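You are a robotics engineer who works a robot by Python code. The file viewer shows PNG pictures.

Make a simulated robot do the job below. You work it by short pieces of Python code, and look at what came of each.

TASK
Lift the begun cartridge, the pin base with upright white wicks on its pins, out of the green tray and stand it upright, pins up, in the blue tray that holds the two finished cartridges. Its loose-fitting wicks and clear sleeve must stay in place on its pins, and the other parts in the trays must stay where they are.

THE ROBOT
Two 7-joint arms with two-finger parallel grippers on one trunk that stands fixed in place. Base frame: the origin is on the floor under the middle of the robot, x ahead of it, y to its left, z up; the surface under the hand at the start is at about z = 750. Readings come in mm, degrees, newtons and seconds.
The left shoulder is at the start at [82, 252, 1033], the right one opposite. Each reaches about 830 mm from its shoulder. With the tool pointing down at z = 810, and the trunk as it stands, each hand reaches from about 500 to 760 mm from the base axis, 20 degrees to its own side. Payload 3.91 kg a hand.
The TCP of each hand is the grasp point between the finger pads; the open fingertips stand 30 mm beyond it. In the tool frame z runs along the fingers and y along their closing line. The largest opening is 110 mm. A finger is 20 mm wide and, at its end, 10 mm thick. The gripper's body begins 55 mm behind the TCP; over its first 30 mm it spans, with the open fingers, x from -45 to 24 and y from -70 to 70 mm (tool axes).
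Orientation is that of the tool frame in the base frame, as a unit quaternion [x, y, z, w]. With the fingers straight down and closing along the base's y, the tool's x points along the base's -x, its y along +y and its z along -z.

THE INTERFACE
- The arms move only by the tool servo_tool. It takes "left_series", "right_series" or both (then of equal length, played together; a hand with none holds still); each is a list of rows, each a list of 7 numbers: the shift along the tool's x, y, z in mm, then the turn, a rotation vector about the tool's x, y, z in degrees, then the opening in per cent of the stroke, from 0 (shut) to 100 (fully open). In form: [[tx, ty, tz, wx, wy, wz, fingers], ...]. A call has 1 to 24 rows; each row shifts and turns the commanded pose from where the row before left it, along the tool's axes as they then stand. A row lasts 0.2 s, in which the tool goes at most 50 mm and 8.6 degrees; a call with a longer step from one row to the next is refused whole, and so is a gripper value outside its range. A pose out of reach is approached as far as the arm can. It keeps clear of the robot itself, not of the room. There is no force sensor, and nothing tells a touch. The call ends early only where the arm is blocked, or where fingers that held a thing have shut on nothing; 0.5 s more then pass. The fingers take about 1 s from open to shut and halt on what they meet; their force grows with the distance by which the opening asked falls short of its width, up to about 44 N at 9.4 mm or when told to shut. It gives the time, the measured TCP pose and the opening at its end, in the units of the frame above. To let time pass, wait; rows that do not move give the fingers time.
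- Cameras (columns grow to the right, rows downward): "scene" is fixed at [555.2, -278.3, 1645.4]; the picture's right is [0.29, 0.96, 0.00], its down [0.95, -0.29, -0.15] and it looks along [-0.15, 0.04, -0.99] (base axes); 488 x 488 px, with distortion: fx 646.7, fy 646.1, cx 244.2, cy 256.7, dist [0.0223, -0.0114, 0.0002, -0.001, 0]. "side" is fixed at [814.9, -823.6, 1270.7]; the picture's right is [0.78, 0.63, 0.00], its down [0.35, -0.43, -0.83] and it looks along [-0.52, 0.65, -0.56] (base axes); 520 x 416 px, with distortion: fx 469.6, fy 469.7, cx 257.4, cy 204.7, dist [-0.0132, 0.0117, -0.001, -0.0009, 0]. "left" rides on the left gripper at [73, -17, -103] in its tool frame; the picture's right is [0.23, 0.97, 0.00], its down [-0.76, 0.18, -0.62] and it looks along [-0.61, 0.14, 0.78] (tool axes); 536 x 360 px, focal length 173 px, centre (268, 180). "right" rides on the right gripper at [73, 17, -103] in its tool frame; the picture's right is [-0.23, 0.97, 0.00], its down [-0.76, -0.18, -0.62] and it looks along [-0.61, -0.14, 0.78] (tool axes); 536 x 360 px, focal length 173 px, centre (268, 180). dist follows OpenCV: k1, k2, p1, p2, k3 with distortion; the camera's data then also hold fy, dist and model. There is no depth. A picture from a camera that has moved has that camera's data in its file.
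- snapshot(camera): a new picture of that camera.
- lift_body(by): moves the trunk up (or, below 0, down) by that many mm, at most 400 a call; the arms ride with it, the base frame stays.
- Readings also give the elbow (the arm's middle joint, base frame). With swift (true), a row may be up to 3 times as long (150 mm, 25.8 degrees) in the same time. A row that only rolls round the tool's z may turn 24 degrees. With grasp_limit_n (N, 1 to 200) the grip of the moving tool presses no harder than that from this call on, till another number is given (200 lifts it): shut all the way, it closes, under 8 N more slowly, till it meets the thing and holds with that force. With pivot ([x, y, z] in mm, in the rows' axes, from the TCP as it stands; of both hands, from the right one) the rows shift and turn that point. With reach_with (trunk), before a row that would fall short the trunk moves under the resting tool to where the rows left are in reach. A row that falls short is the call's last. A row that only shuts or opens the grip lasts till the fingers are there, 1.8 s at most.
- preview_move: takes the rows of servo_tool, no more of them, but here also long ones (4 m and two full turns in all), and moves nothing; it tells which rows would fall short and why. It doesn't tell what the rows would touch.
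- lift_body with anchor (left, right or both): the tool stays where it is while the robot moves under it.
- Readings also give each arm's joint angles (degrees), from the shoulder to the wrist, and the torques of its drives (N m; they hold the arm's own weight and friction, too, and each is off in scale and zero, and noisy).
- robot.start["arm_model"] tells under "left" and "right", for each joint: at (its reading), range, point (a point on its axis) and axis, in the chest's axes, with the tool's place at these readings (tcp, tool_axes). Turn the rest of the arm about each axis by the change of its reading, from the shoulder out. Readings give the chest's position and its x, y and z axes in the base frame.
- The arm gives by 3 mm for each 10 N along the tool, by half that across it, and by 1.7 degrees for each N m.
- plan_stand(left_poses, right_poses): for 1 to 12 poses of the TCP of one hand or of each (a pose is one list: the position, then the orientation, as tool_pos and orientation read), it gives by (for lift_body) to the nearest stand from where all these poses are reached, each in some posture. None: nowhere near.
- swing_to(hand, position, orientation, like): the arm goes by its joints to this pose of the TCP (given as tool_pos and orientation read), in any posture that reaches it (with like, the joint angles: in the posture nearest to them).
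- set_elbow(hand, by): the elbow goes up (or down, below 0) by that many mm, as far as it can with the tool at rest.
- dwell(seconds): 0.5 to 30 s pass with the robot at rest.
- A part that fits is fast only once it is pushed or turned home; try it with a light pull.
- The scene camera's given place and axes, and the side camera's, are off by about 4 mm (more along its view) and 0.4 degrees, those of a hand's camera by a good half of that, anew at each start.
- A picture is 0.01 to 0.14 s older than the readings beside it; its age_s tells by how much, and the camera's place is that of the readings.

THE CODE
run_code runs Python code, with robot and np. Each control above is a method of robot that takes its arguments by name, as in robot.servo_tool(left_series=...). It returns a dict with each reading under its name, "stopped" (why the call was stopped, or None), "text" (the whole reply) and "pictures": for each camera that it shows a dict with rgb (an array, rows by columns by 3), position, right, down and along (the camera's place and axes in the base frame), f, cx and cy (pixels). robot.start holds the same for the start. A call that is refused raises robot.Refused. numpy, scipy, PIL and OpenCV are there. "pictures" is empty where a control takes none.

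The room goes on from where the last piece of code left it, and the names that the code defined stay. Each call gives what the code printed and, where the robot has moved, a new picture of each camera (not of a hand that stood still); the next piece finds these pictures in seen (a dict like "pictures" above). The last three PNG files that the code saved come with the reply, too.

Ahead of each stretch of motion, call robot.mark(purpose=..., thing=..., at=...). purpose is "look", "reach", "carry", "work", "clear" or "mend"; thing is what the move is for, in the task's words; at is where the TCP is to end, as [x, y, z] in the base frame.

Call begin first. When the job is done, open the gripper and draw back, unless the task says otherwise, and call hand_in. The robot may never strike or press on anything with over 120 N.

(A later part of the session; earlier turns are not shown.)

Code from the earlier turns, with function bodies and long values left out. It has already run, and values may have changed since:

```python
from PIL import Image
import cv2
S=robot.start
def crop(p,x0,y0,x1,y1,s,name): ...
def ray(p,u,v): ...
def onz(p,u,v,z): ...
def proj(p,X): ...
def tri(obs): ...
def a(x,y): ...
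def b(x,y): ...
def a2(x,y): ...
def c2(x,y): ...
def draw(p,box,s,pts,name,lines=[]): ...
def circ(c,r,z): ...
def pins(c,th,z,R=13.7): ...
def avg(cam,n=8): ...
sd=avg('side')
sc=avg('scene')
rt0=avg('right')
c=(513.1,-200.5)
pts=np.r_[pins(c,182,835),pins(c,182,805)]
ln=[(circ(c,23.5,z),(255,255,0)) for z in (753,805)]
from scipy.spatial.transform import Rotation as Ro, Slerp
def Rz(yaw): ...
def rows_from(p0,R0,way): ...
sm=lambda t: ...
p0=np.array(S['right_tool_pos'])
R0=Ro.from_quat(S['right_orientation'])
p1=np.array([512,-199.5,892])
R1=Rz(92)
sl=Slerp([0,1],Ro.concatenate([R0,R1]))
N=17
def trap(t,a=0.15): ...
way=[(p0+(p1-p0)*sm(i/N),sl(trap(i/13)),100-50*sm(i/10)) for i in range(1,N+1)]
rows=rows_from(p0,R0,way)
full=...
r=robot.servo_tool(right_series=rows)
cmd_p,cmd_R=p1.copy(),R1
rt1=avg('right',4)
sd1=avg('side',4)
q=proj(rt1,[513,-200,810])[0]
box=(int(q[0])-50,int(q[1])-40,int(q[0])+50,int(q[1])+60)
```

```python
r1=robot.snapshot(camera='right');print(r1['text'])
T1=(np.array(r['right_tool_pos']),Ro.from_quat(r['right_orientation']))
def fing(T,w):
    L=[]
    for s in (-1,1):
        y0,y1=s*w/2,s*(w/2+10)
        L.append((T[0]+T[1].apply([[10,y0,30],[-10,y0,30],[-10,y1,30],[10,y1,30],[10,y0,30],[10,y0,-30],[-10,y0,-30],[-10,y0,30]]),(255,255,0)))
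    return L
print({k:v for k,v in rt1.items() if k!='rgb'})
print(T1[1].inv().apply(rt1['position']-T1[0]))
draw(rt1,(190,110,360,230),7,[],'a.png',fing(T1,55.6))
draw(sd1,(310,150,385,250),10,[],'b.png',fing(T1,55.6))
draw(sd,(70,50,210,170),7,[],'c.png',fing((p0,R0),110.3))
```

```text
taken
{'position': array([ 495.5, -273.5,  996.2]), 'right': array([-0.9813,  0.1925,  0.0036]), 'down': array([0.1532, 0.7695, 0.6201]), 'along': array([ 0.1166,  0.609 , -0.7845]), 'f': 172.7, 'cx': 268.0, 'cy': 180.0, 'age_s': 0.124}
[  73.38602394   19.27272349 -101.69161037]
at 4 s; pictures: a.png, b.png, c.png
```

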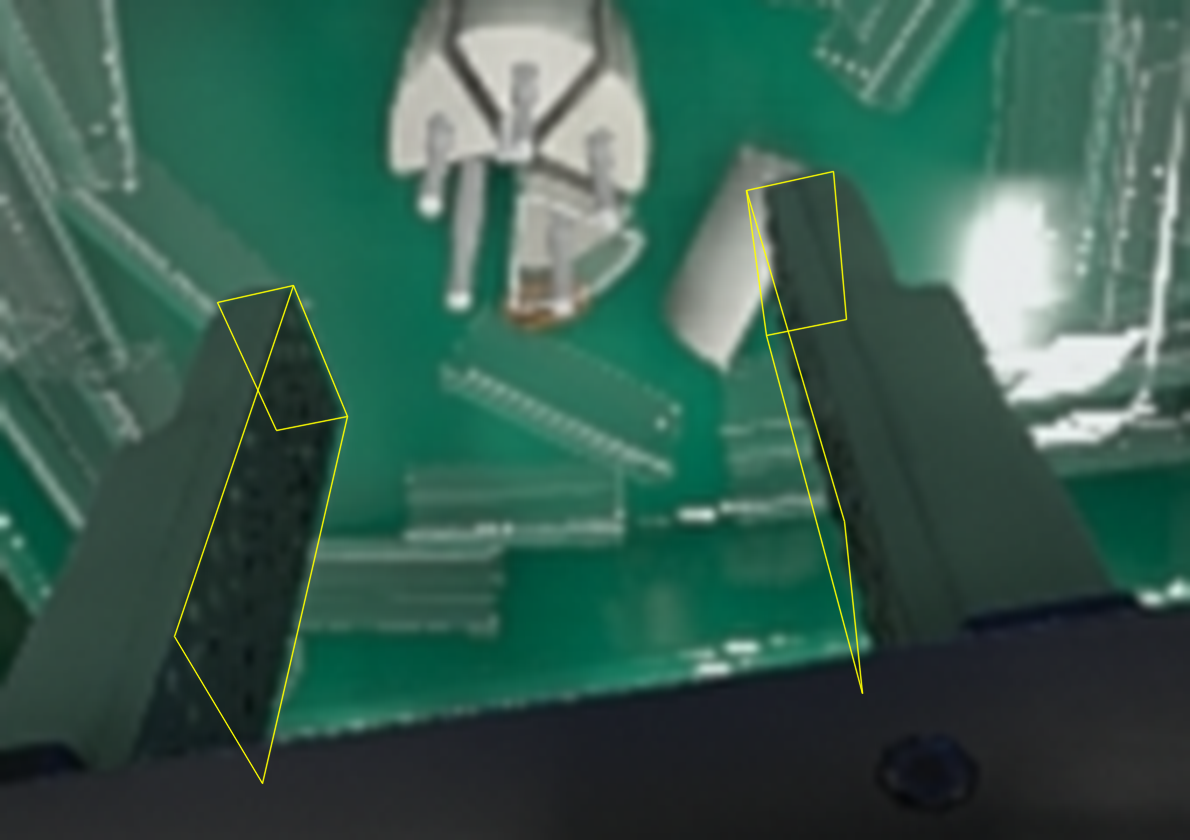

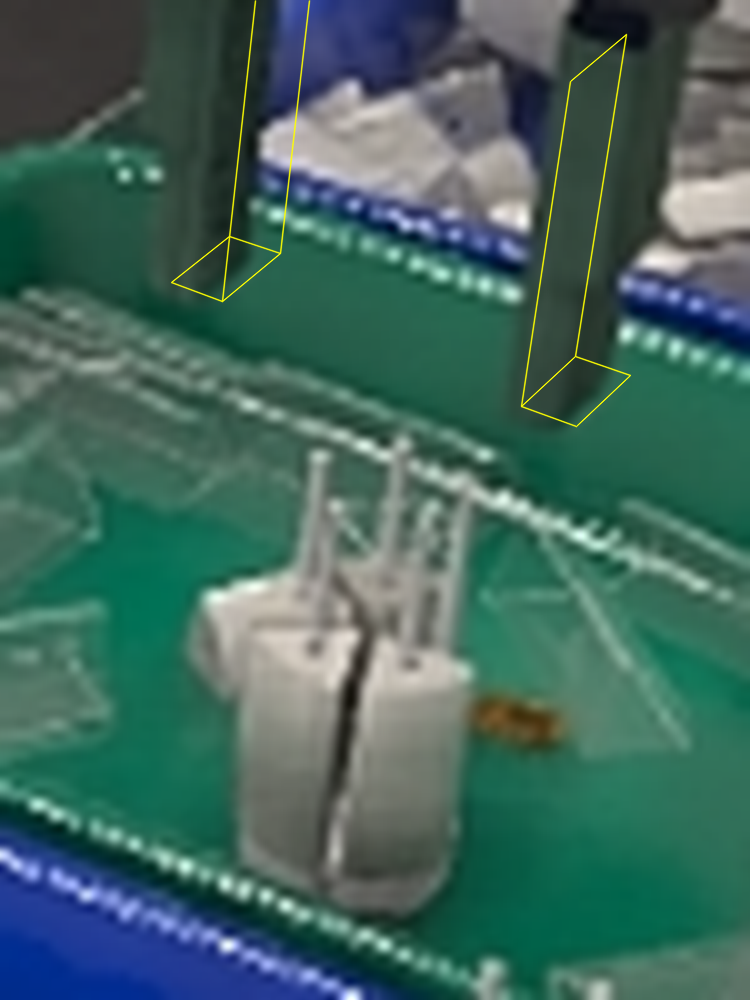

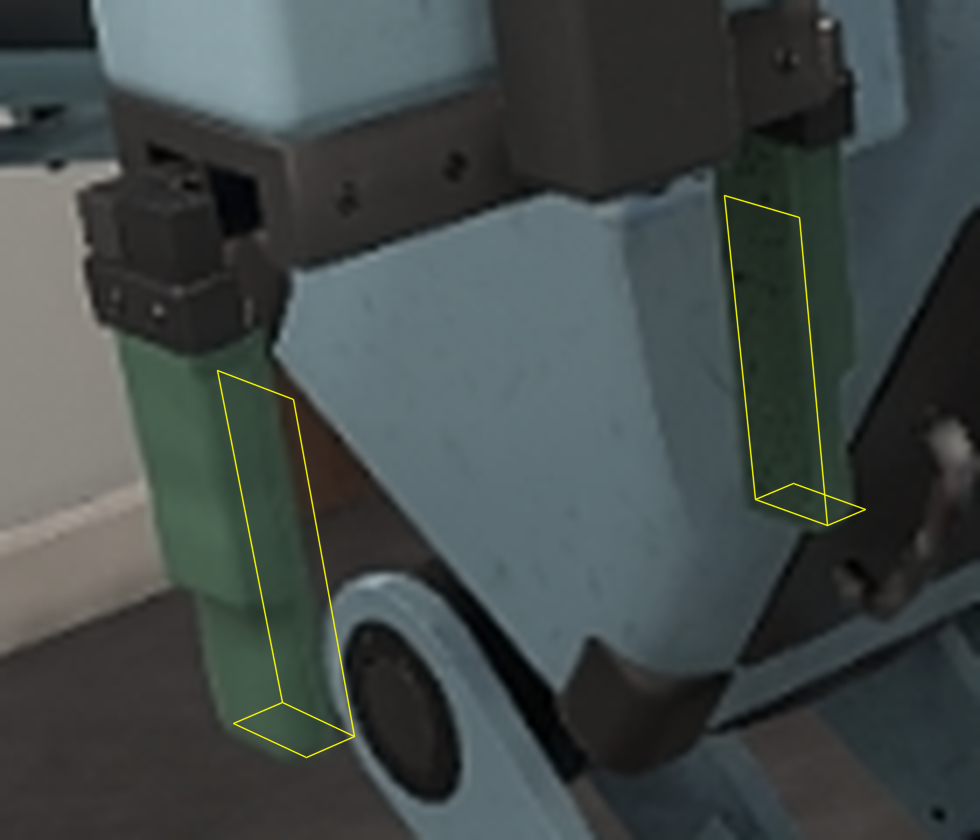

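```python
from scipy.optimize import least_squares
def px(box,s,x,y): return np.array([box[0]+x/s-.5,box[1]+y/s-.5])
def adj(p,d):
    M=np.array([p['right'],p['down'],p['along']]).T
    q=dict(p);q['position']=np.array(p['position'])+M@d[:3]
    M2=M@Ro.from_rotvec(d[3:6],degrees=True).as_matrix()
    q['right'],q['down'],q['along']=M2.T;return q
# pin idx: 0=A(182),1=B(254),2=C(326),3=bare(38),4=sleeve(110)
O=[]
B=(214,89)
for i,x,y in [(0,628,522),(1,505,422),(2,374,502),(3,415,638),(4,565,650)]: O.append(('r1','tip',i,px(B,10,x,y),.35))
for i,x,y in [(0,617,408),(1,510,313),(2,390,387)]: O.append(('r1','hole',i,px(B,10,x,y),.6))
B=(385,105)
for i,x,y in [(0,760,490),(1,612,580),(2,620,682),(3,762,652),(4,847,535)]: O.append(('r0','tip',i,px(B,16,x,y),.4))
for i,x,y in [(0,585,395),(1,452,488),(2,465,582)]: O.append(('r0','hole',i,px(B,16,x,y),.7))
B=(320,185)
for i,x,y in [(0,351,170),(1,374,248),(4,484,150)]: O.append(('sd','tip',i,px(B,16,x,y),.4))
for i,x,y in [(1,344,472),(2,496,497),(4,457,366)]: O.append(('sd','hole',i,px(B,16,x,y),.6))
B=(250,250)
for i,x,y in [(0,388,478),(1,318,574),(2,392,678),(4,507,512)]: O.append(('sc','hole',i,px(B,10,x,y),.5))
w=55.6/2
F=[('r1',[10,-w,30],px((190,110),7,292,287),.8),('r1',[-10,-w,30],px((190,110),7,341,408),.8),('r1',[10,w,30],px((190,110),7,763,187),.8),
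   ('sd',[10,w,30],px((310,150),10,198,304),.6),('sd',[-10,w,30],px((310,150),10,252,258),.6),('sd',[10,-w,30],px((310,150),10,506,415),.6)]
F0=[('sd',[10,55.15,30],px((70,50),7,746,505),.7),('sd',[-10,-55.15,30],px((70,50),7,337,742),.7)]
def res(x,show=False):
    c=x[:2];th,zt,zh,R=x[2:6]
    cams={'r1':adj(rt1,x[6:12]+np.r_[x[24:27],0,0,0]),'r0':adj(rt0,x[6:12]+np.r_[x[27:30],0,0,0]),'sd':adj(sd,x[12:18]),'sc':adj(sc,x[18:24])}
    e=[]
    for k,t,i,uv,s in O:
        X=pins(c,th,zt if t=='tip' else zh,R)[i];d=proj(cams[k],X)[0]+x[34]-uv;e+=list(d/s)
        if show:print(k,t,i,d.round(2))
    for T,FF,dp in ((T1,F,x[30:33]),((p0,R0),F0,0)):
      for k,X,uv,s in FF:
        X=np.array(X,float);X[1]+=np.sign(X[1])*x[33]
        d=proj(cams[k],T[0]+dp+T[1].apply(X))[0]+x[34]-uv;e+=list(d/s)
        if show:print(k,X,d.round(2))
    e+=list(x[6:12]/[2,2,2.5,.2,.2,.2])+list(x[12:18]/[3,3,5,.35,.35,.35])+list(x[18:24]/[3,3,5,.35,.35,.35])+list(x[24:33]/.7)+[x[33]/.7,x[34]/.4]
    return np.array(e)
x0=np.r_[513,-198,182,835,805,13.7,np.zeros(29)]
sol=least_squares(res,x0);res(sol.x,True)
print(sol.x.round(2),sol.cost);print(np.sqrt(np.diag(np.linalg.inv(sol.jac.T@sol.jac)))[:6].round(2))
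X=sol.x
C1=adj(rt1,X[6:12]+np.r_[X[24:27],0,0,0]);CS=adj(sd,X[12:18]);CC=adj(sc,X[18:24]);C0=adj(rt0,X[6:12]+np.r_[X[27:30],0,0,0])
print('pins in tool',T1[1].inv().apply(pins(X[:2],X[2],X[3],X[5])-T1[0]-X[30:33]).round(1))
print('sleeve',tri([(C1,*px((214,89),10,678,548)),(CC,*px((250,250),10,482,407))]),tri([(C1,*px((214,89),10,495,660)),(CC,*px((250,250),10,598,570))]))
print('sleeve side',tri([(C1,*px((214,89),10,678,548)),(CS,*px((320,185),16,374,248))]),tri([(C1,*px((214,89),10,495,660)),(CS,*px((320,185),16,535,250))]))
draw(rt1,(240,95,290,162),16,[],'a.png')
```

```text
r1 tip 0 [-0.03 -0.07]
r1 tip 1 [ 0.26 -0.01]
r1 tip 2 [-0.19 -0.14]
r1 tip 3 [-0.02 -0.05]
r1 tip 4 [-0.03 -0.1 ]
r1 hole 0 [-0.01  0.07]
r1 hole 1 [0.07 0.43]
r1 hole 2 [0.09 0.26]
r0 tip 0 [-0.37 -0.1 ]
r0 tip 1 [-0.05  0.28]
r0 tip 2 [0.06 0.09]
r0 tip 3 [0.14 0.09]
r0 tip 4 [ 0.19 -0.11]
r0 hole 0 [-0.03 -0.2 ]
r0 hole 1 [ 0.15 -0.25]
r0 hole 2 [ 0.12 -0.18]
sd tip 0 [ 0.13 -0.08]
sd tip 1 [-0.05  0.07]
sd tip 4 [ 0.14 -0.27]
sd hole 1 [0.1  0.09]
sd hole 2 [-0.25  0.23]
sd hole 4 [0.01 0.08]
sc hole 0 [ 0.04 -0.13]
sc hole 1 [0.04 0.27]
sc hole 2 [ 0.08 -0.25]
sc hole 4 [-0.11  0.13]
r1 [ 10.         -28.68552309  30.        ] [-0.18 -0.34]
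r1 [-10.         -28.68552309  30.        ] [0.47 1.06]
r1 [10.         28.68552309 30.        ] [-0.59 -0.21]
sd [10.         28.68552309 30.        ] [-0.16  0.19]
sd [-10.          28.68552309  30.        ] [0.16 0.08]
sd [ 10.         -28.68552309  30.        ] [-0.29 -0.01]
sd [10.         56.03552309 30.        ] [-0.07 -0.26]
sd [-10.         -56.03552309  30.        ] [0.05 0.16]
[ 5.1547e+02 -1.9547e+02  1.8183e+02  8.3440e+02  8.0529e+02  1.3580e+01
 -5.2000e-01  0.0000e+00  5.0000e-02 -4.0000e-02  6.0000e-02  0.0000e+00
  5.7000e-01 -2.0000e-01 -1.1000e+00  9.0000e-02  1.7000e-01 -1.0000e-02
  1.4700e+00  5.0000e-01  2.0000e-02 -1.0000e-01  2.9000e-01 -3.0000e-02
 -1.2000e-01 -7.0000e-02  6.0000e-02  5.0000e-02  7.0000e-02 -6.0000e-02
 -2.4000e-01 -8.0000e-02  4.0000e-02  8.9000e-01 -1.4000e-01] 6.673408713607466
[0.67 0.79 0.53 1.12 1.27 0.16]
pins in tool [[ -4.5   9.1  59.9]
 [  8.5  -0.3  59.9]
 [  3.6 -15.5  59.8]
 [-12.4 -15.5  59.7]
 [-17.4  -0.3  59.8]]
sleeve (array([ 497.4, -182.9,  816. ]), [0.2, 0.2]) (array([ 521.1, -175.2,  819.9]), [0.6, 0.6])
sleeve side (array([ 498. , -182.5,  815.9]), [0.5, 0.5]) (array([ 518.4, -178.9,  823.4]), [2.4, 2.4])
at 4 s; pictures: a.png
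```

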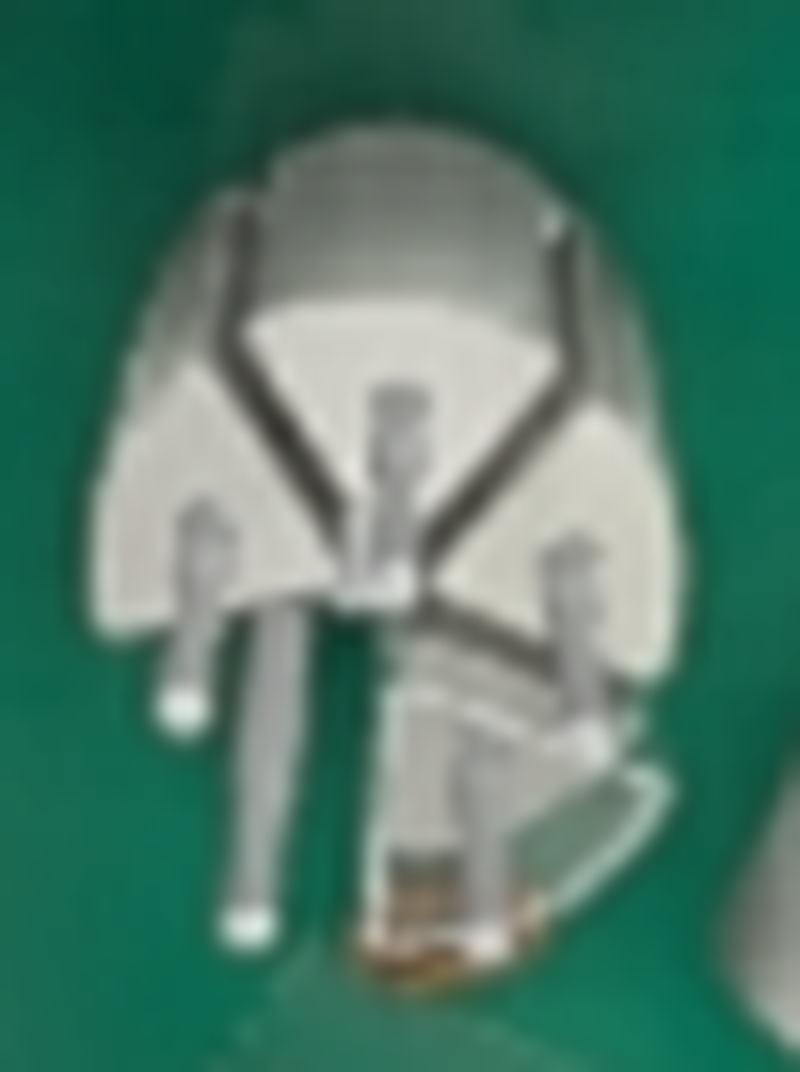

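```python
robot.mark(purpose='reach',thing='begun cartridge',at=[514.3,-195.5,850])
N=6
cum=np.array([[-4.45*sm(i/4),-3.2*sm(i/4),44.2*sm(i/N)] for i in range(N+1)])
rows=[[*map(float,d),0,0,0,50] for d in np.diff(cum,axis=0)]
r=robot.servo_tool(right_series=rows)
cmd_p=cmd_p+cmd_R.apply(cum[-1]);print(cmd_p)
print(r['right_tool_pos'],r['right_orientation'],r['right_grip_width'],r['right_joint torques'])
T2=(np.array(r['right_tool_pos']),Ro.from_quat(r['right_orientation']))
rt2=avg('right',4);sd2=avg('side',4)
C2=adj(rt2,X[6:12]);CS2=adj(sd2,X[12:18])
pts=np.r_[pins(X[:2],X[2],X[3],X[5]),pins(X[:2],X[2],X[4],X[5])]
print(T2[1].inv().apply(pts[:5]-T2[0]).round(1))
draw(C2,(215,105,325,205),10,pts,'a.png',fing(T2,57))
draw(CS2,(315,175,380,250),14,pts,'b.png',fing(T2,57))
```

```text
[ 515.04274789 -194.94103243  847.8       ]
[515.6, -195.3, 845.7] [0.719, -0.695, -0.001, 0.003] 55.6 [14.08, 2.24, 6.98, -3.1, -0.16, 0.21, -0.07]
[[  0.1  13.7  11.4]
 [ 13.    4.3  11.4]
 [  8.1 -10.9  11.3]
 [ -7.8 -10.9  11.2]
 [-12.8   4.2  11.3]]
at 5 s; pictures: scene, right, side, a.png, b.png
```

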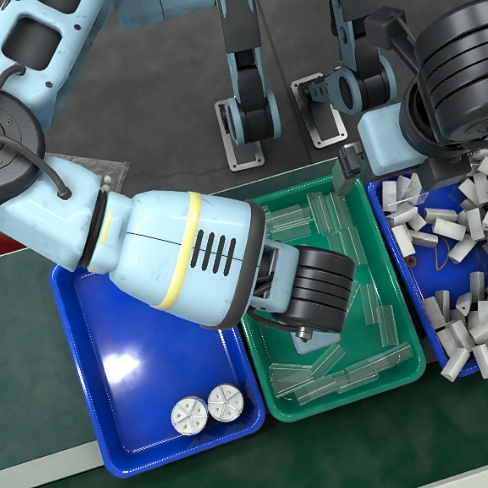

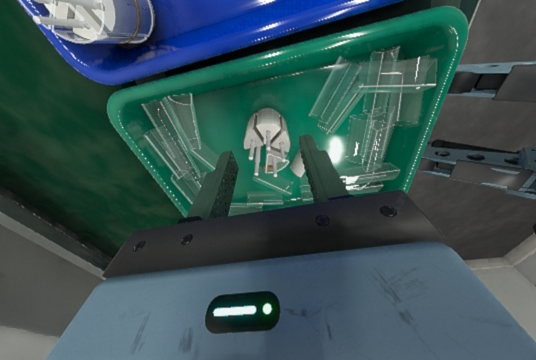

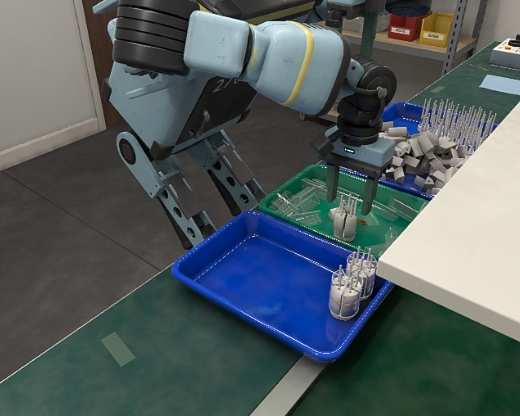

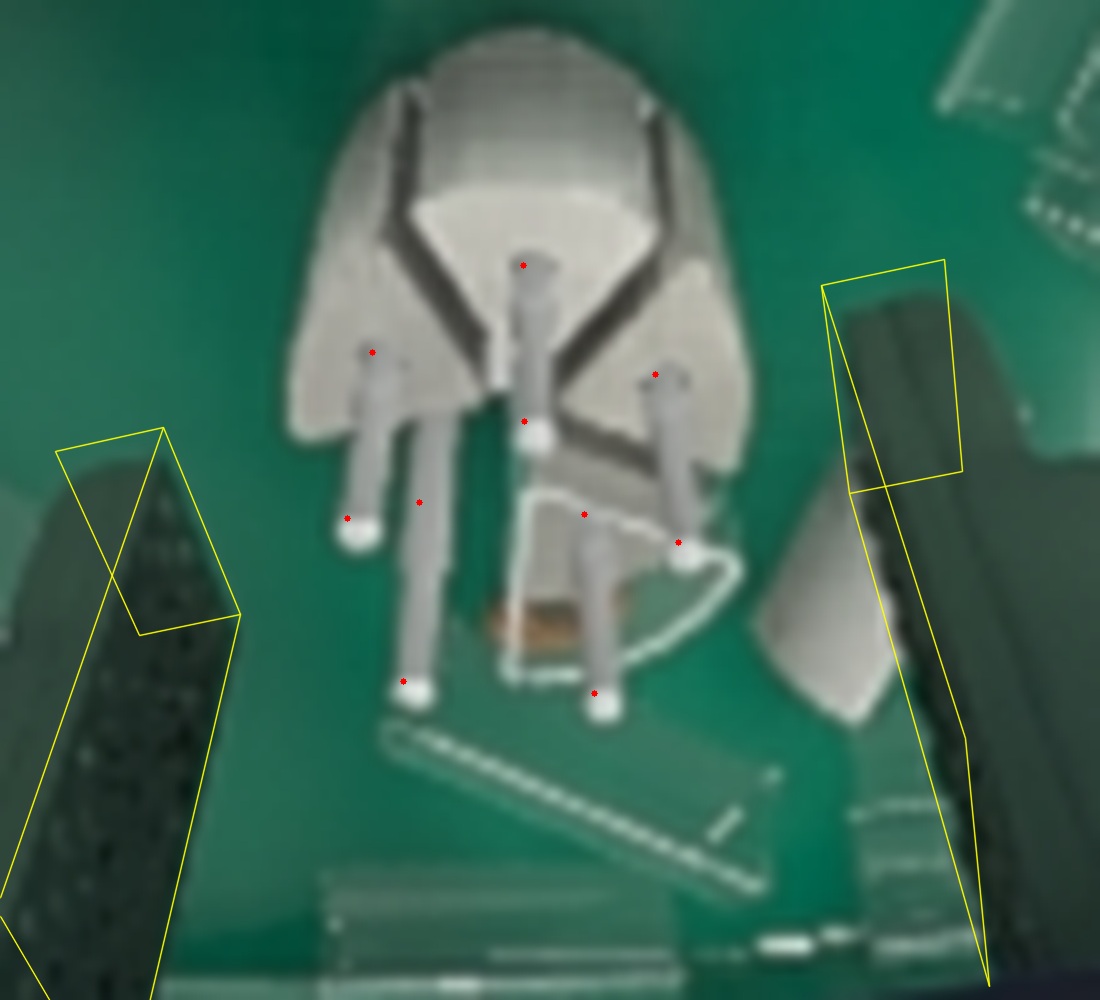

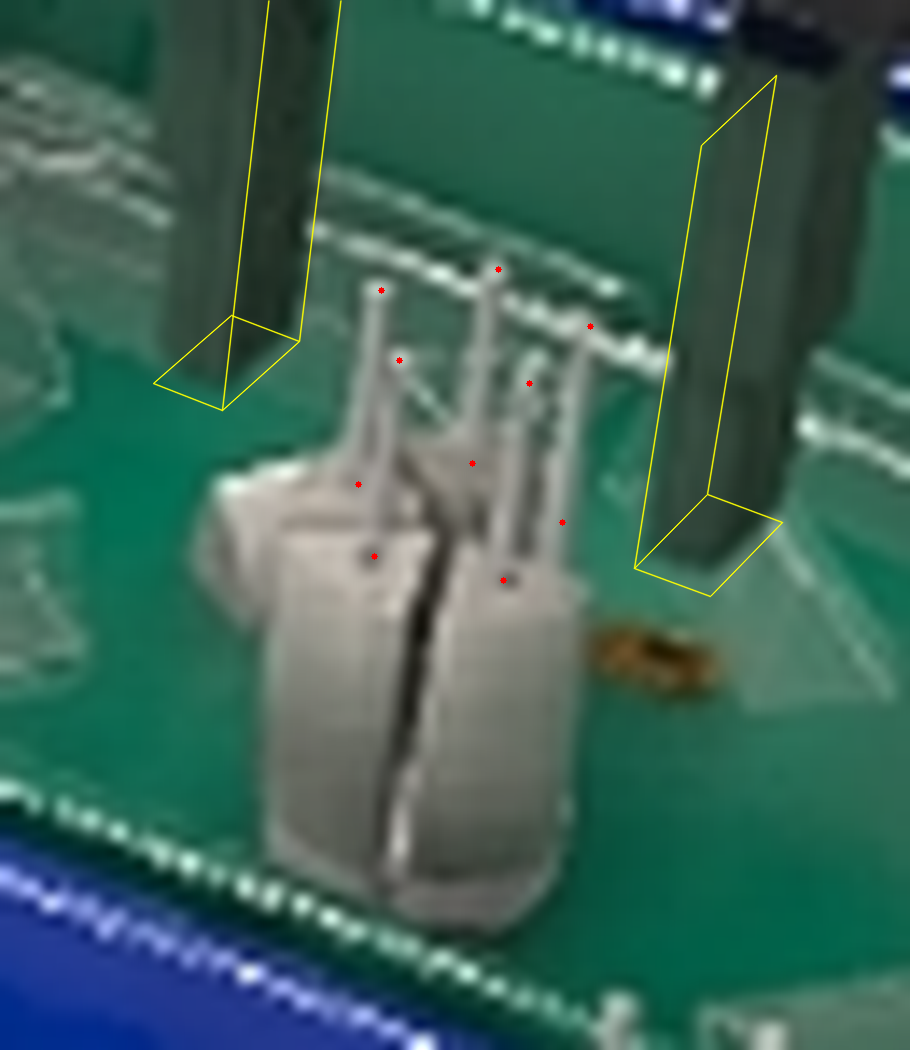

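```python
def camT(p,T):
    M=np.array([p['right'],p['down'],p['along']])
    return T[1].inv().apply(p['position']-T[0]),T[1].inv().apply(M)
for p,T in ((rt0,(p0,R0)),(rt1,T1),(rt2,T2)): print(*[np.round(z,3) for z in camT(p,T)])
Mt=camT(rt1,T1)[1]
def handcam(T,d,rgb=None):
    q=dict(rt1);q['position']=T[0]+T[1].apply([73,17,-103]);q['right'],q['down'],q['along']=T[1].apply(Mt)
    if rgb is not None:q['rgb']=rgb
    return adj(q,d)
O2=list(O);B=(215,105)
for i,x,y in [(0,687,553),(1,536,436),(2,358,530),(3,413,692),(4,603,704)]: O2.append(('r2','tip',i,px(B,10,x,y),.3))
for i,x,y in [(0,665,384),(1,533,272),(2,382,362)]: O2.append(('r2','hole',i,px(B,10,x,y),.6))
F2=[('sd',[10,w,30],px((315,175),14,222,385),.6),('sd',[-10,w,30],px((315,175),14,300,325),.6),('sd',[10,-w,30],px((315,175),14,640,552),.6)]
def res2(x,show=False):
    c=x[:2];th,zt,zh,R=x[2:6]
    Ta=(p0+x[24:27],R0);Tb=(p1+x[27:30],T1[1]);Tc=(cmd_p+x[30:33],T2[1])
    cams={'r0':handcam(Ta,x[6:12]),'r1':handcam(Tb,x[6:12]),'r2':handcam(Tc,x[6:12]),'sd':adj(sd,x[12:18]),'sc':adj(sc,x[18:24])}
    e=[]
    for k,t,i,uv,s in O2:
        Y=pins(c,th,zt if t=='tip' else zh,R)[i];d=proj(cams[k],Y)[0]+x[34]-uv;e+=list(d/s)
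    for T,FF in ((Tb,F),(Ta,F0),(Tc,F2)):
      for k,Y,uv,s in FF:
        Y=np.array(Y,float);Y[1]+=np.sign(Y[1])*x[33]
        d=proj(cams[k],T[0]+T[1].apply(Y))[0]+x[34]-uv;e+=list(d/s)
    e+=list(x[6:12]/[2,2,2.5,.2,.2,.2])+list(x[12:18]/[3,3,5,.35,.35,.35])+list(x[18:24]/[3,3,5,.35,.35,.35])+list(x[24:33]/1.)+[x[33]/.7,x[34]/.4]
    return (cams,Tc) if show else np.array(e)
s2=least_squares(res2,X);X2=s2.x;cams,Tc=res2(X2,True)
np.set_printoptions(suppress=True)
print(X2.round(2),s2.cost)
print(Tc[0],Tc[1].inv().apply(pins(X2[:2],X2[2],X2[3],X2[5])-Tc[0]).round(1))
for o in ([(cams['r1'],*px((214,89),10,678,548)),(cams['r2'],*px(B,10,738,566)),(cams['sc'],*px((250,250),10,482,407))],
          [(cams['r1'],*px((214,89),10,495,655)),(cams['r2'],*px(B,10,511,676)),(cams['sc'],*px((250,250),10,598,570))]):
    Y=tri(o);print(Y,Tc[1].inv().apply(Y[0]-Tc[0]).round(1))
```

```text
[  72.43    17.555 -102.945] [[-0.227  0.974  0.002]
 [-0.763 -0.176 -0.622]
 [-0.606 -0.142  0.783]]
[  73.386   19.273 -101.692] [[-0.226  0.974  0.001]
 [-0.762 -0.176 -0.623]
 [-0.607 -0.142  0.782]]
[  72.098   19.144 -104.396] [[-0.226  0.974 -0.001]
 [-0.761 -0.178 -0.625]
 [-0.608 -0.141  0.781]]
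[ 515.15 -195.12  181.82  833.32  804.04   13.53    1.32   -1.47    1.05
   -0.04    0.01    0.03    0.5    -0.06   -0.74    0.05    0.16    0.02
    1.52    0.43    0.26   -0.09    0.3    -0.03    0.35   -0.35   -0.25
   -0.9     0.06    0.69    0.41    0.12   -0.45    0.9    -0.16] 9.545025083883813
[ 515.45236253 -194.8171103   847.35222132] [[  0.2  13.8  14.1]
 [ 13.1   4.4  14.1]
 [  8.2 -10.7  14. ]
 [ -7.7 -10.7  14. ]
 [-12.6   4.4  14. ]]
(array([ 497.3, -182.7,  815.7]), [0.3, 0.4, 0.4]) [-12.8  17.5  31.7]
(array([ 520.7, -174.4,  815.9]), [0.6, 0.5, 0.7]) [-20.3  -6.1  31.4]
at 5 s; pictures: none, as the robot has not moved
```

```python
robot.mark(purpose='reach',thing='begun cartridge',at=[513.8,-195,847.8])
r=robot.servo_tool(right_series=[[0,1.3,0,0,0,0,40],[0,0,0,0,0,0,0]],grasp_limit_n=7.5)
cmd_p=cmd_p+cmd_R.apply([0,1.3,0]);print(cmd_p)
print(r['stopped'],r['clock'],r['right_tool_pos'],r['right_orientation'],r['right_grip_width'],r['right_joint torques'])
rt3=avg('right',4);sd3=avg('side',4)
draw(rt3,(215,105,325,205),10,[],'a.png')
draw(adj(sd3,X[12:18]),(315,175,380,250),14,pts,'b.png')
```

```text
[ 513.74353981 -194.98640178  847.8       ]
None 8.2 [512.8, -195.2, 845.9] [0.719, -0.695, -0.001, 0.003] 26.2 [14.67, 1.64, 5.93, -2.45, -0.1, 0.05, -0.04]
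at 8 s; pictures: scene, right, side, a.png, b.png
```

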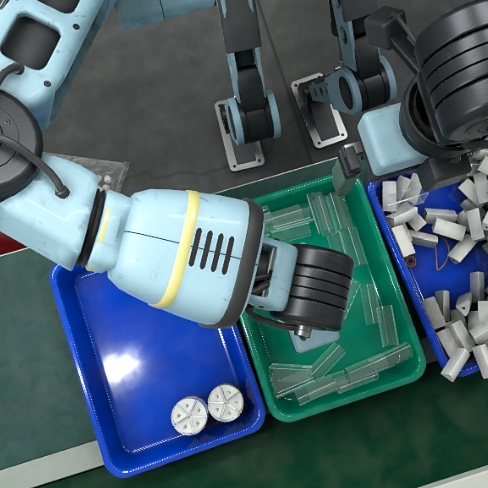

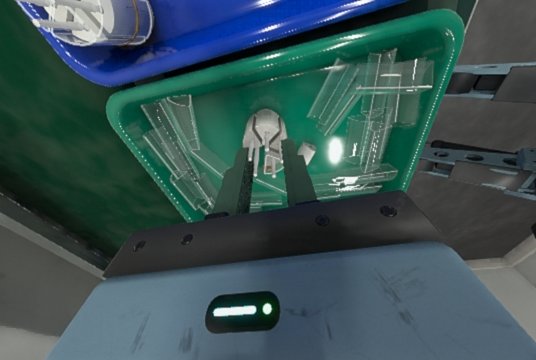

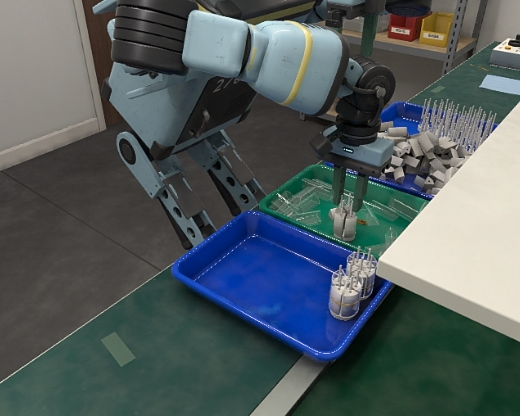

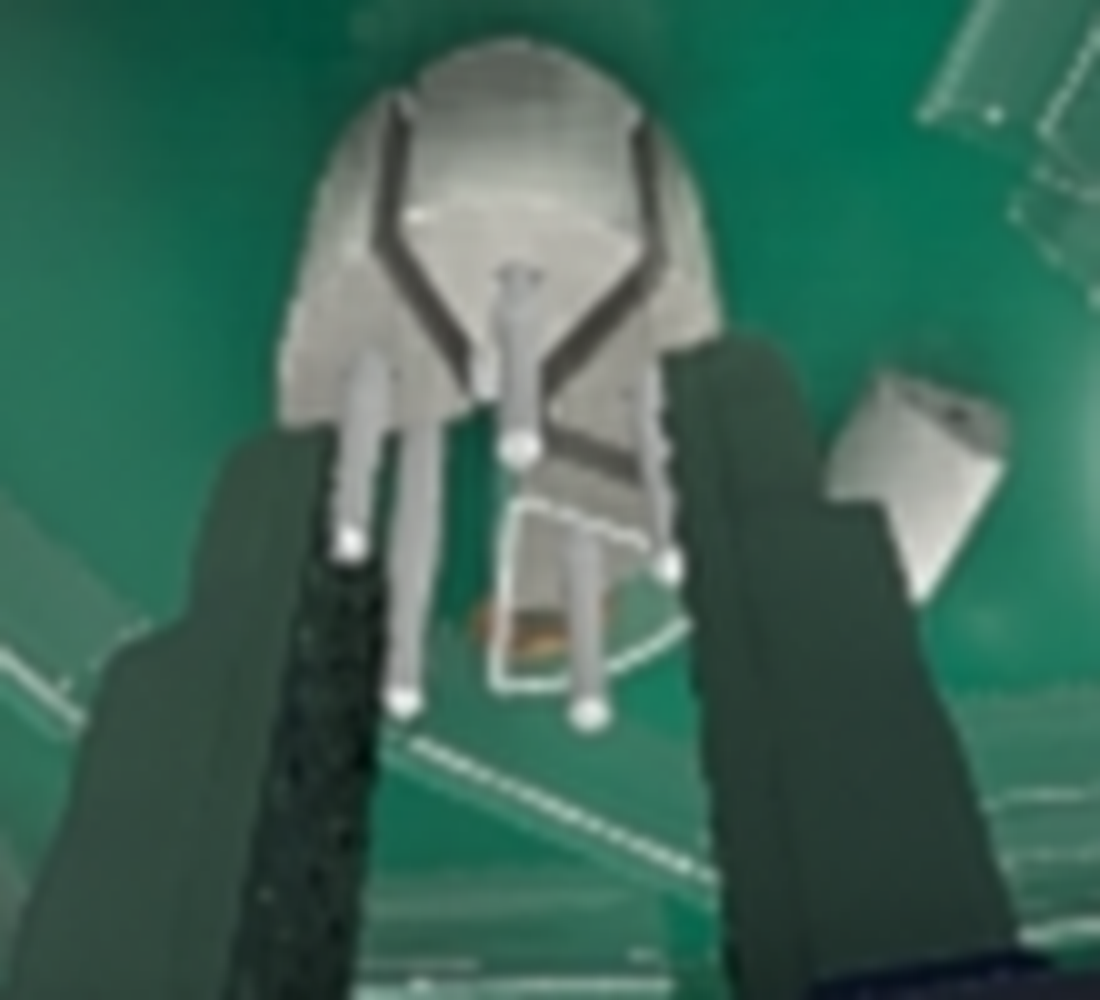

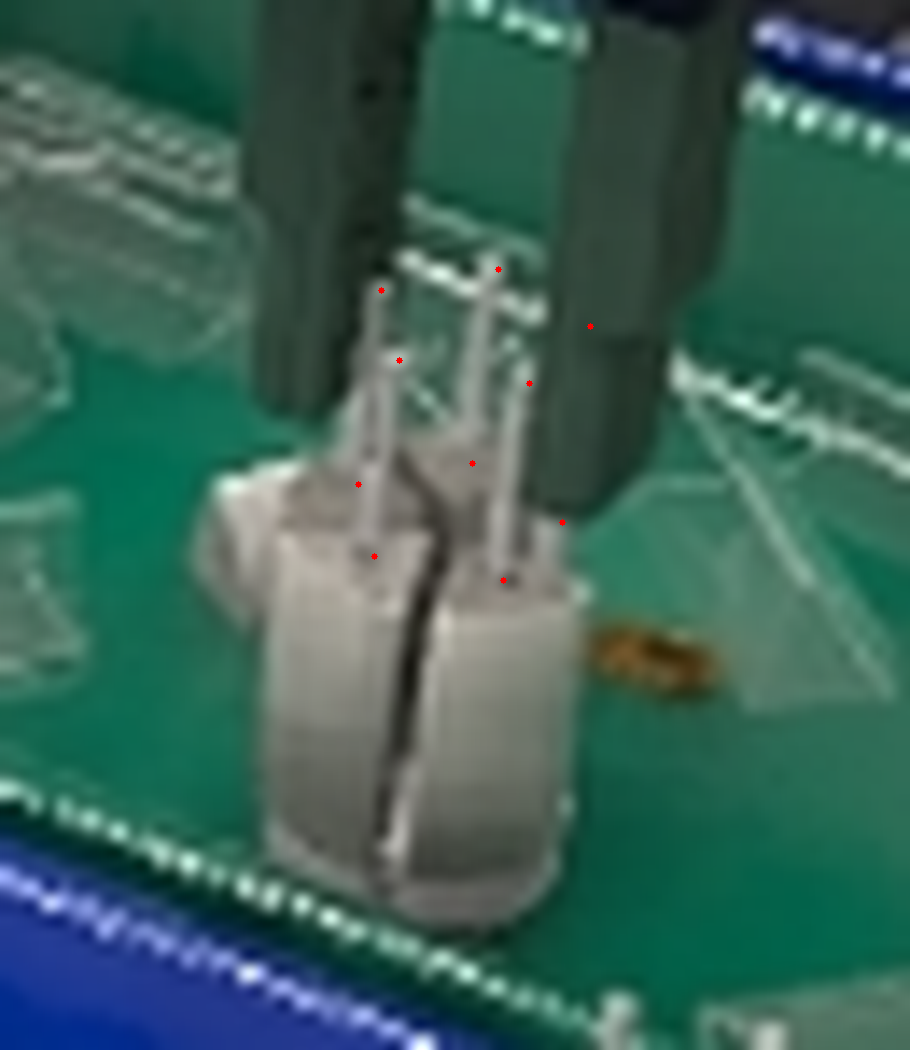

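```python
cs,cd,c1,c0=cams['sc'],cams['sd'],cams['r1'],cams['r0']
A2=lambda x,y:(cs,*px((160,370),10,x,y)); D2=lambda x,y:(cd,*px((310,235),10,x,y))
for o in ([A2(192,452),D2(290,538)],[A2(255,565),D2(403,568)],[A2(375,535),D2(462,508)],[A2(688,432),D2(598,358)]): print('hole',tri(o))
for o in ([A2(690,225),D2(490,120)],[A2(762,327),D2(598,140)],[A2(262,360),D2(307,305)]): print('tip',tri(o))
# green rim outline from scene at candidate heights, drawn in hand cam
out=np.array([px((30,150),3,*q) for q in [(545,215),(570,180),(740,125),(905,75),(1000,105),(1090,370),(1186,635),(1170,685),(970,752),(785,816),(745,808),(715,765),(630,500)]])
ln=[(np.array([onz(cs,*q,z) for q in np.r_[out,out[:1]]]),col) for z,col in ((780,(255,255,0)),(800,(255,0,0)))]
draw(c1,(60,0,440,230),3,[],'a.png',ln)
draw(c1,(70,0,185,65),9,[],'b.png')
print([onz(cs,*px((30,150),3,*q),753).round() for q in [(135,385),(485,280),(300,905),(625,700)]])
```

```text
hole (array([ 602.9, -373.1,  806.3]), [0.3, 0.3])
hole (array([ 618.6, -369.2,  807.1]), [0.2, 0.2])
hole (array([ 619.4, -353.7,  807.5]), [0.2, 0.2])
hole (array([ 619.1, -312.4,  806.8]), [0.1, 0.1])
tip (array([ 593.2, -304. ,  833.5]), [0.1, 0.1])
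tip (array([ 607.8, -298.9,  833.9]), [0.3, 0.3])
tip (array([ 593.6, -358.6,  834.7]), [0.0, 0.0])
[array([ 387., -466.,  753.]), array([ 386., -298.,  753.]), array([ 632., -454.,  753.]), array([ 589., -291.,  753.])]
at 8 s; pictures: a.png, b.png
```

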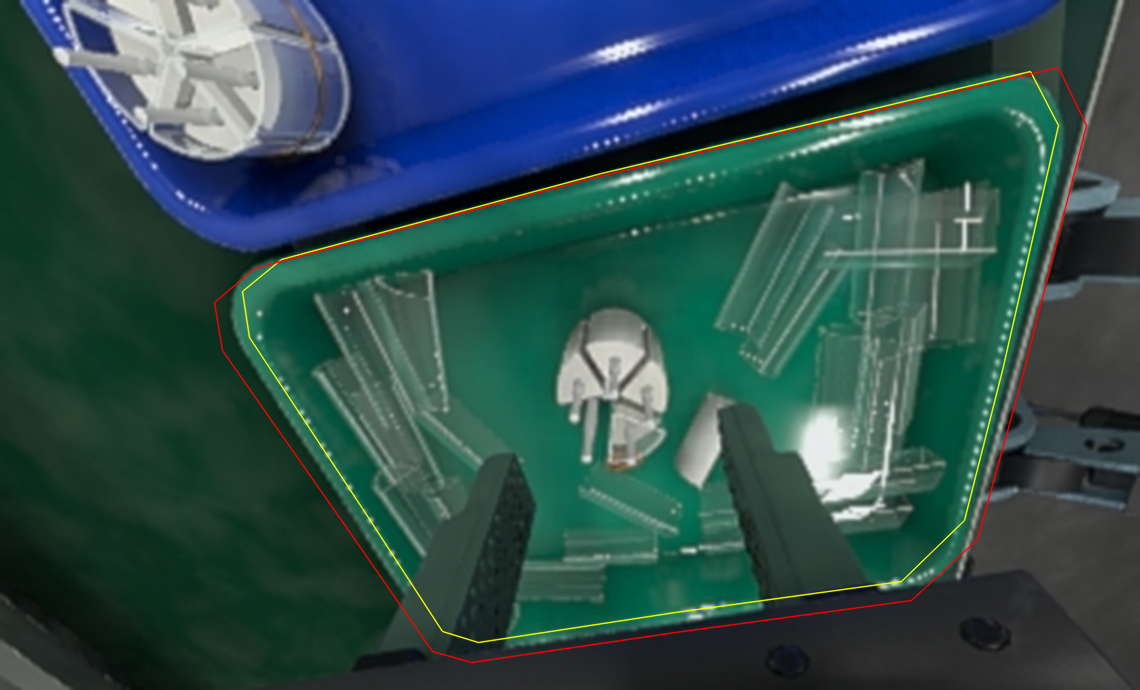

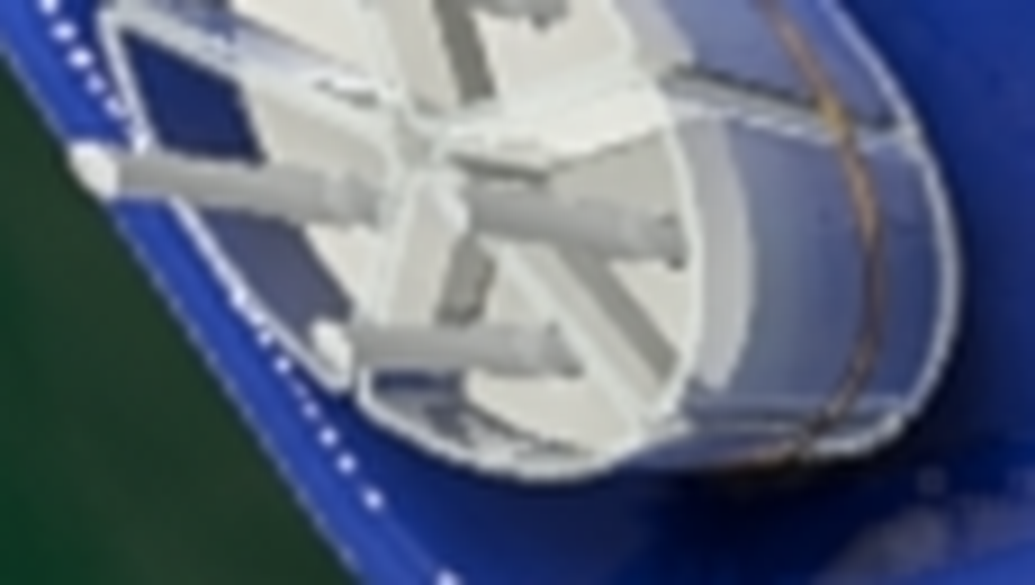

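```python
robot.mark(purpose='carry',thing='begun cartridge',at=[513.7,-195,910])
N=6
tgt=cmd_p+[0,0,62]
way=[(cmd_p+(tgt-cmd_p)*sm(i/N),cmd_R,0) for i in range(1,N+1)]
r=robot.servo_tool(right_series=rows_from(cmd_p,cmd_R,way));cmd_p=tgt
print(r['stopped'],r['clock'],r['right_tool_pos'],r['right_orientation'],r['right_grip_width'])
rt4=avg('right',3);sd4=avg('side',3)
draw(rt4,(215,105,325,205),10,[],'a.png')
draw(sd4,(315,145,385,245),10,[],'b.png')
```

```text
None 9.7 [511.8, -195.6, 908.2] [0.719, -0.695, -0.001, 0.003] 26.2
at 10 s; pictures: scene, right, side, a.png, b.png
```

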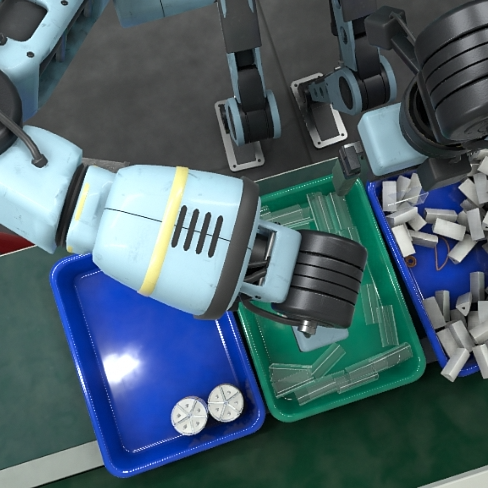

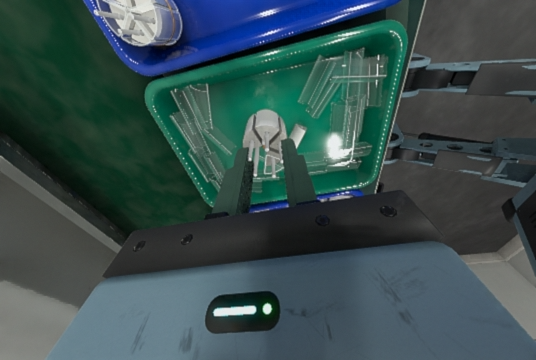

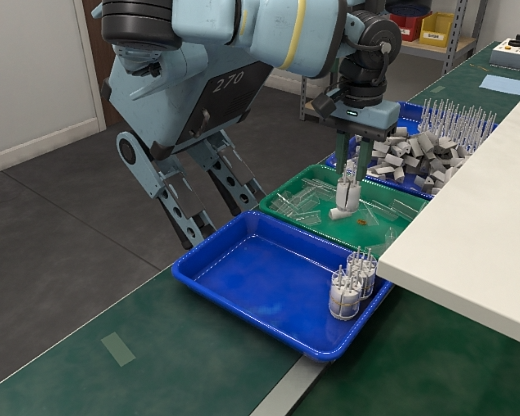

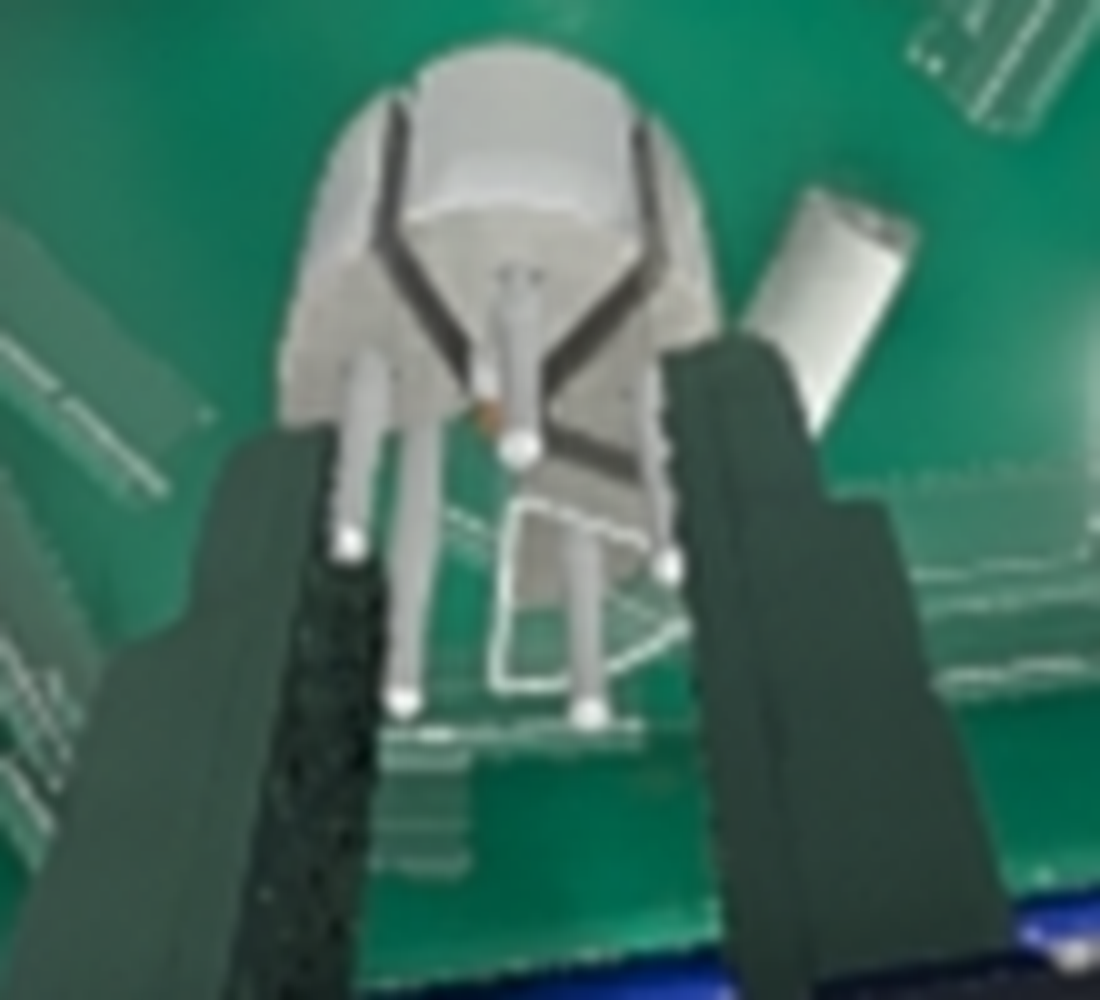

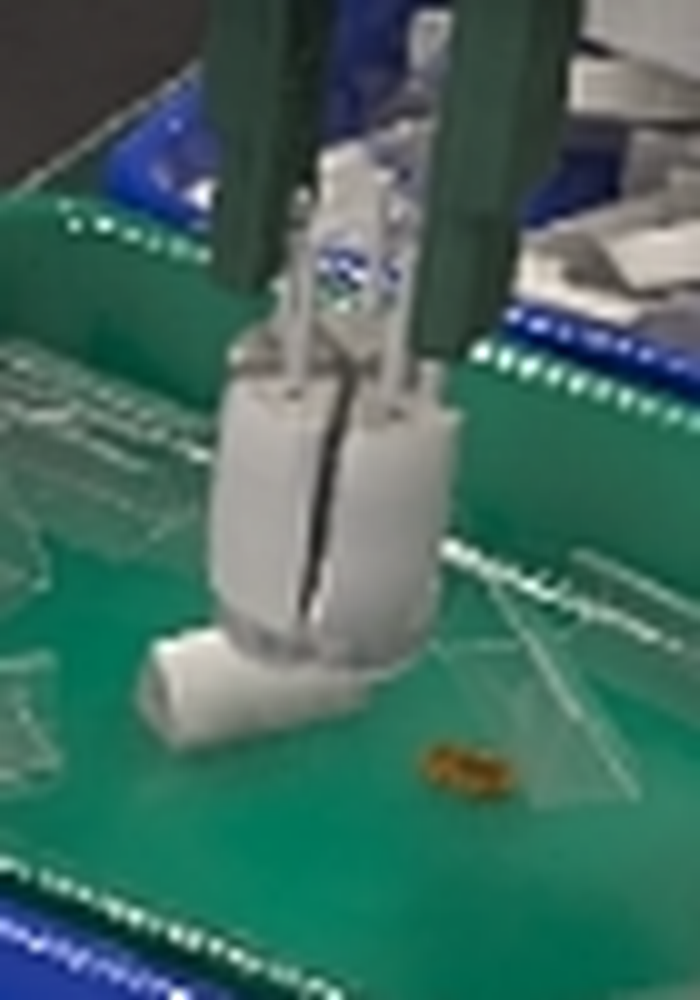

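```python
tgt=np.array([525,-370,847.2])
robot.mark(purpose='carry',thing='begun cartridge',at=tgt.tolist())
way=[]
zs=[0]*7+[0.04,0.18,0.40,0.62,0.80,0.91,0.965,0.99,1.0]
for i,zf in enumerate(zs,1):
    q=cmd_p+(tgt-cmd_p)*sm(i/10);q[2]=cmd_p[2]+(tgt[2]-cmd_p[2])*zf
    way.append((q,cmd_R,0))
rows=rows_from(cmd_p,cmd_R,way)
pv=robot.preview_move(right_series=rows)['text'];print(pv)
assert 'every row' in pv
r=robot.servo_tool(right_series=rows);cmd_p=tgt
print(r['stopped'],r['clock'],r['right_tool_pos'],r['right_orientation'],r['right_grip_width'],r['right_joint torques'])
rt5=avg('right',3);sd5=avg('side',3)
draw(rt5,(215,105,325,205),10,[],'a.png')
c5=X2[:2]+tgt[:2]-[513.7,-195]
draw(adj(sd5,X2[12:18]),(275,225,350,310),12,np.r_[pins(c5,X2[2],X2[3]),pins(c5,X2[2],X2[4])],'b.png')
```

```text
every row is in reach
None 13.2 [524.7, -368.9, 847.0] [0.719, -0.695, -0.002, 0.003] 26.2 [11.97, 5.56, 6.15, -1.98, -0.47, 0.19, 0.04]
at 13 s; pictures: scene, right, side, a.png, b.png
```

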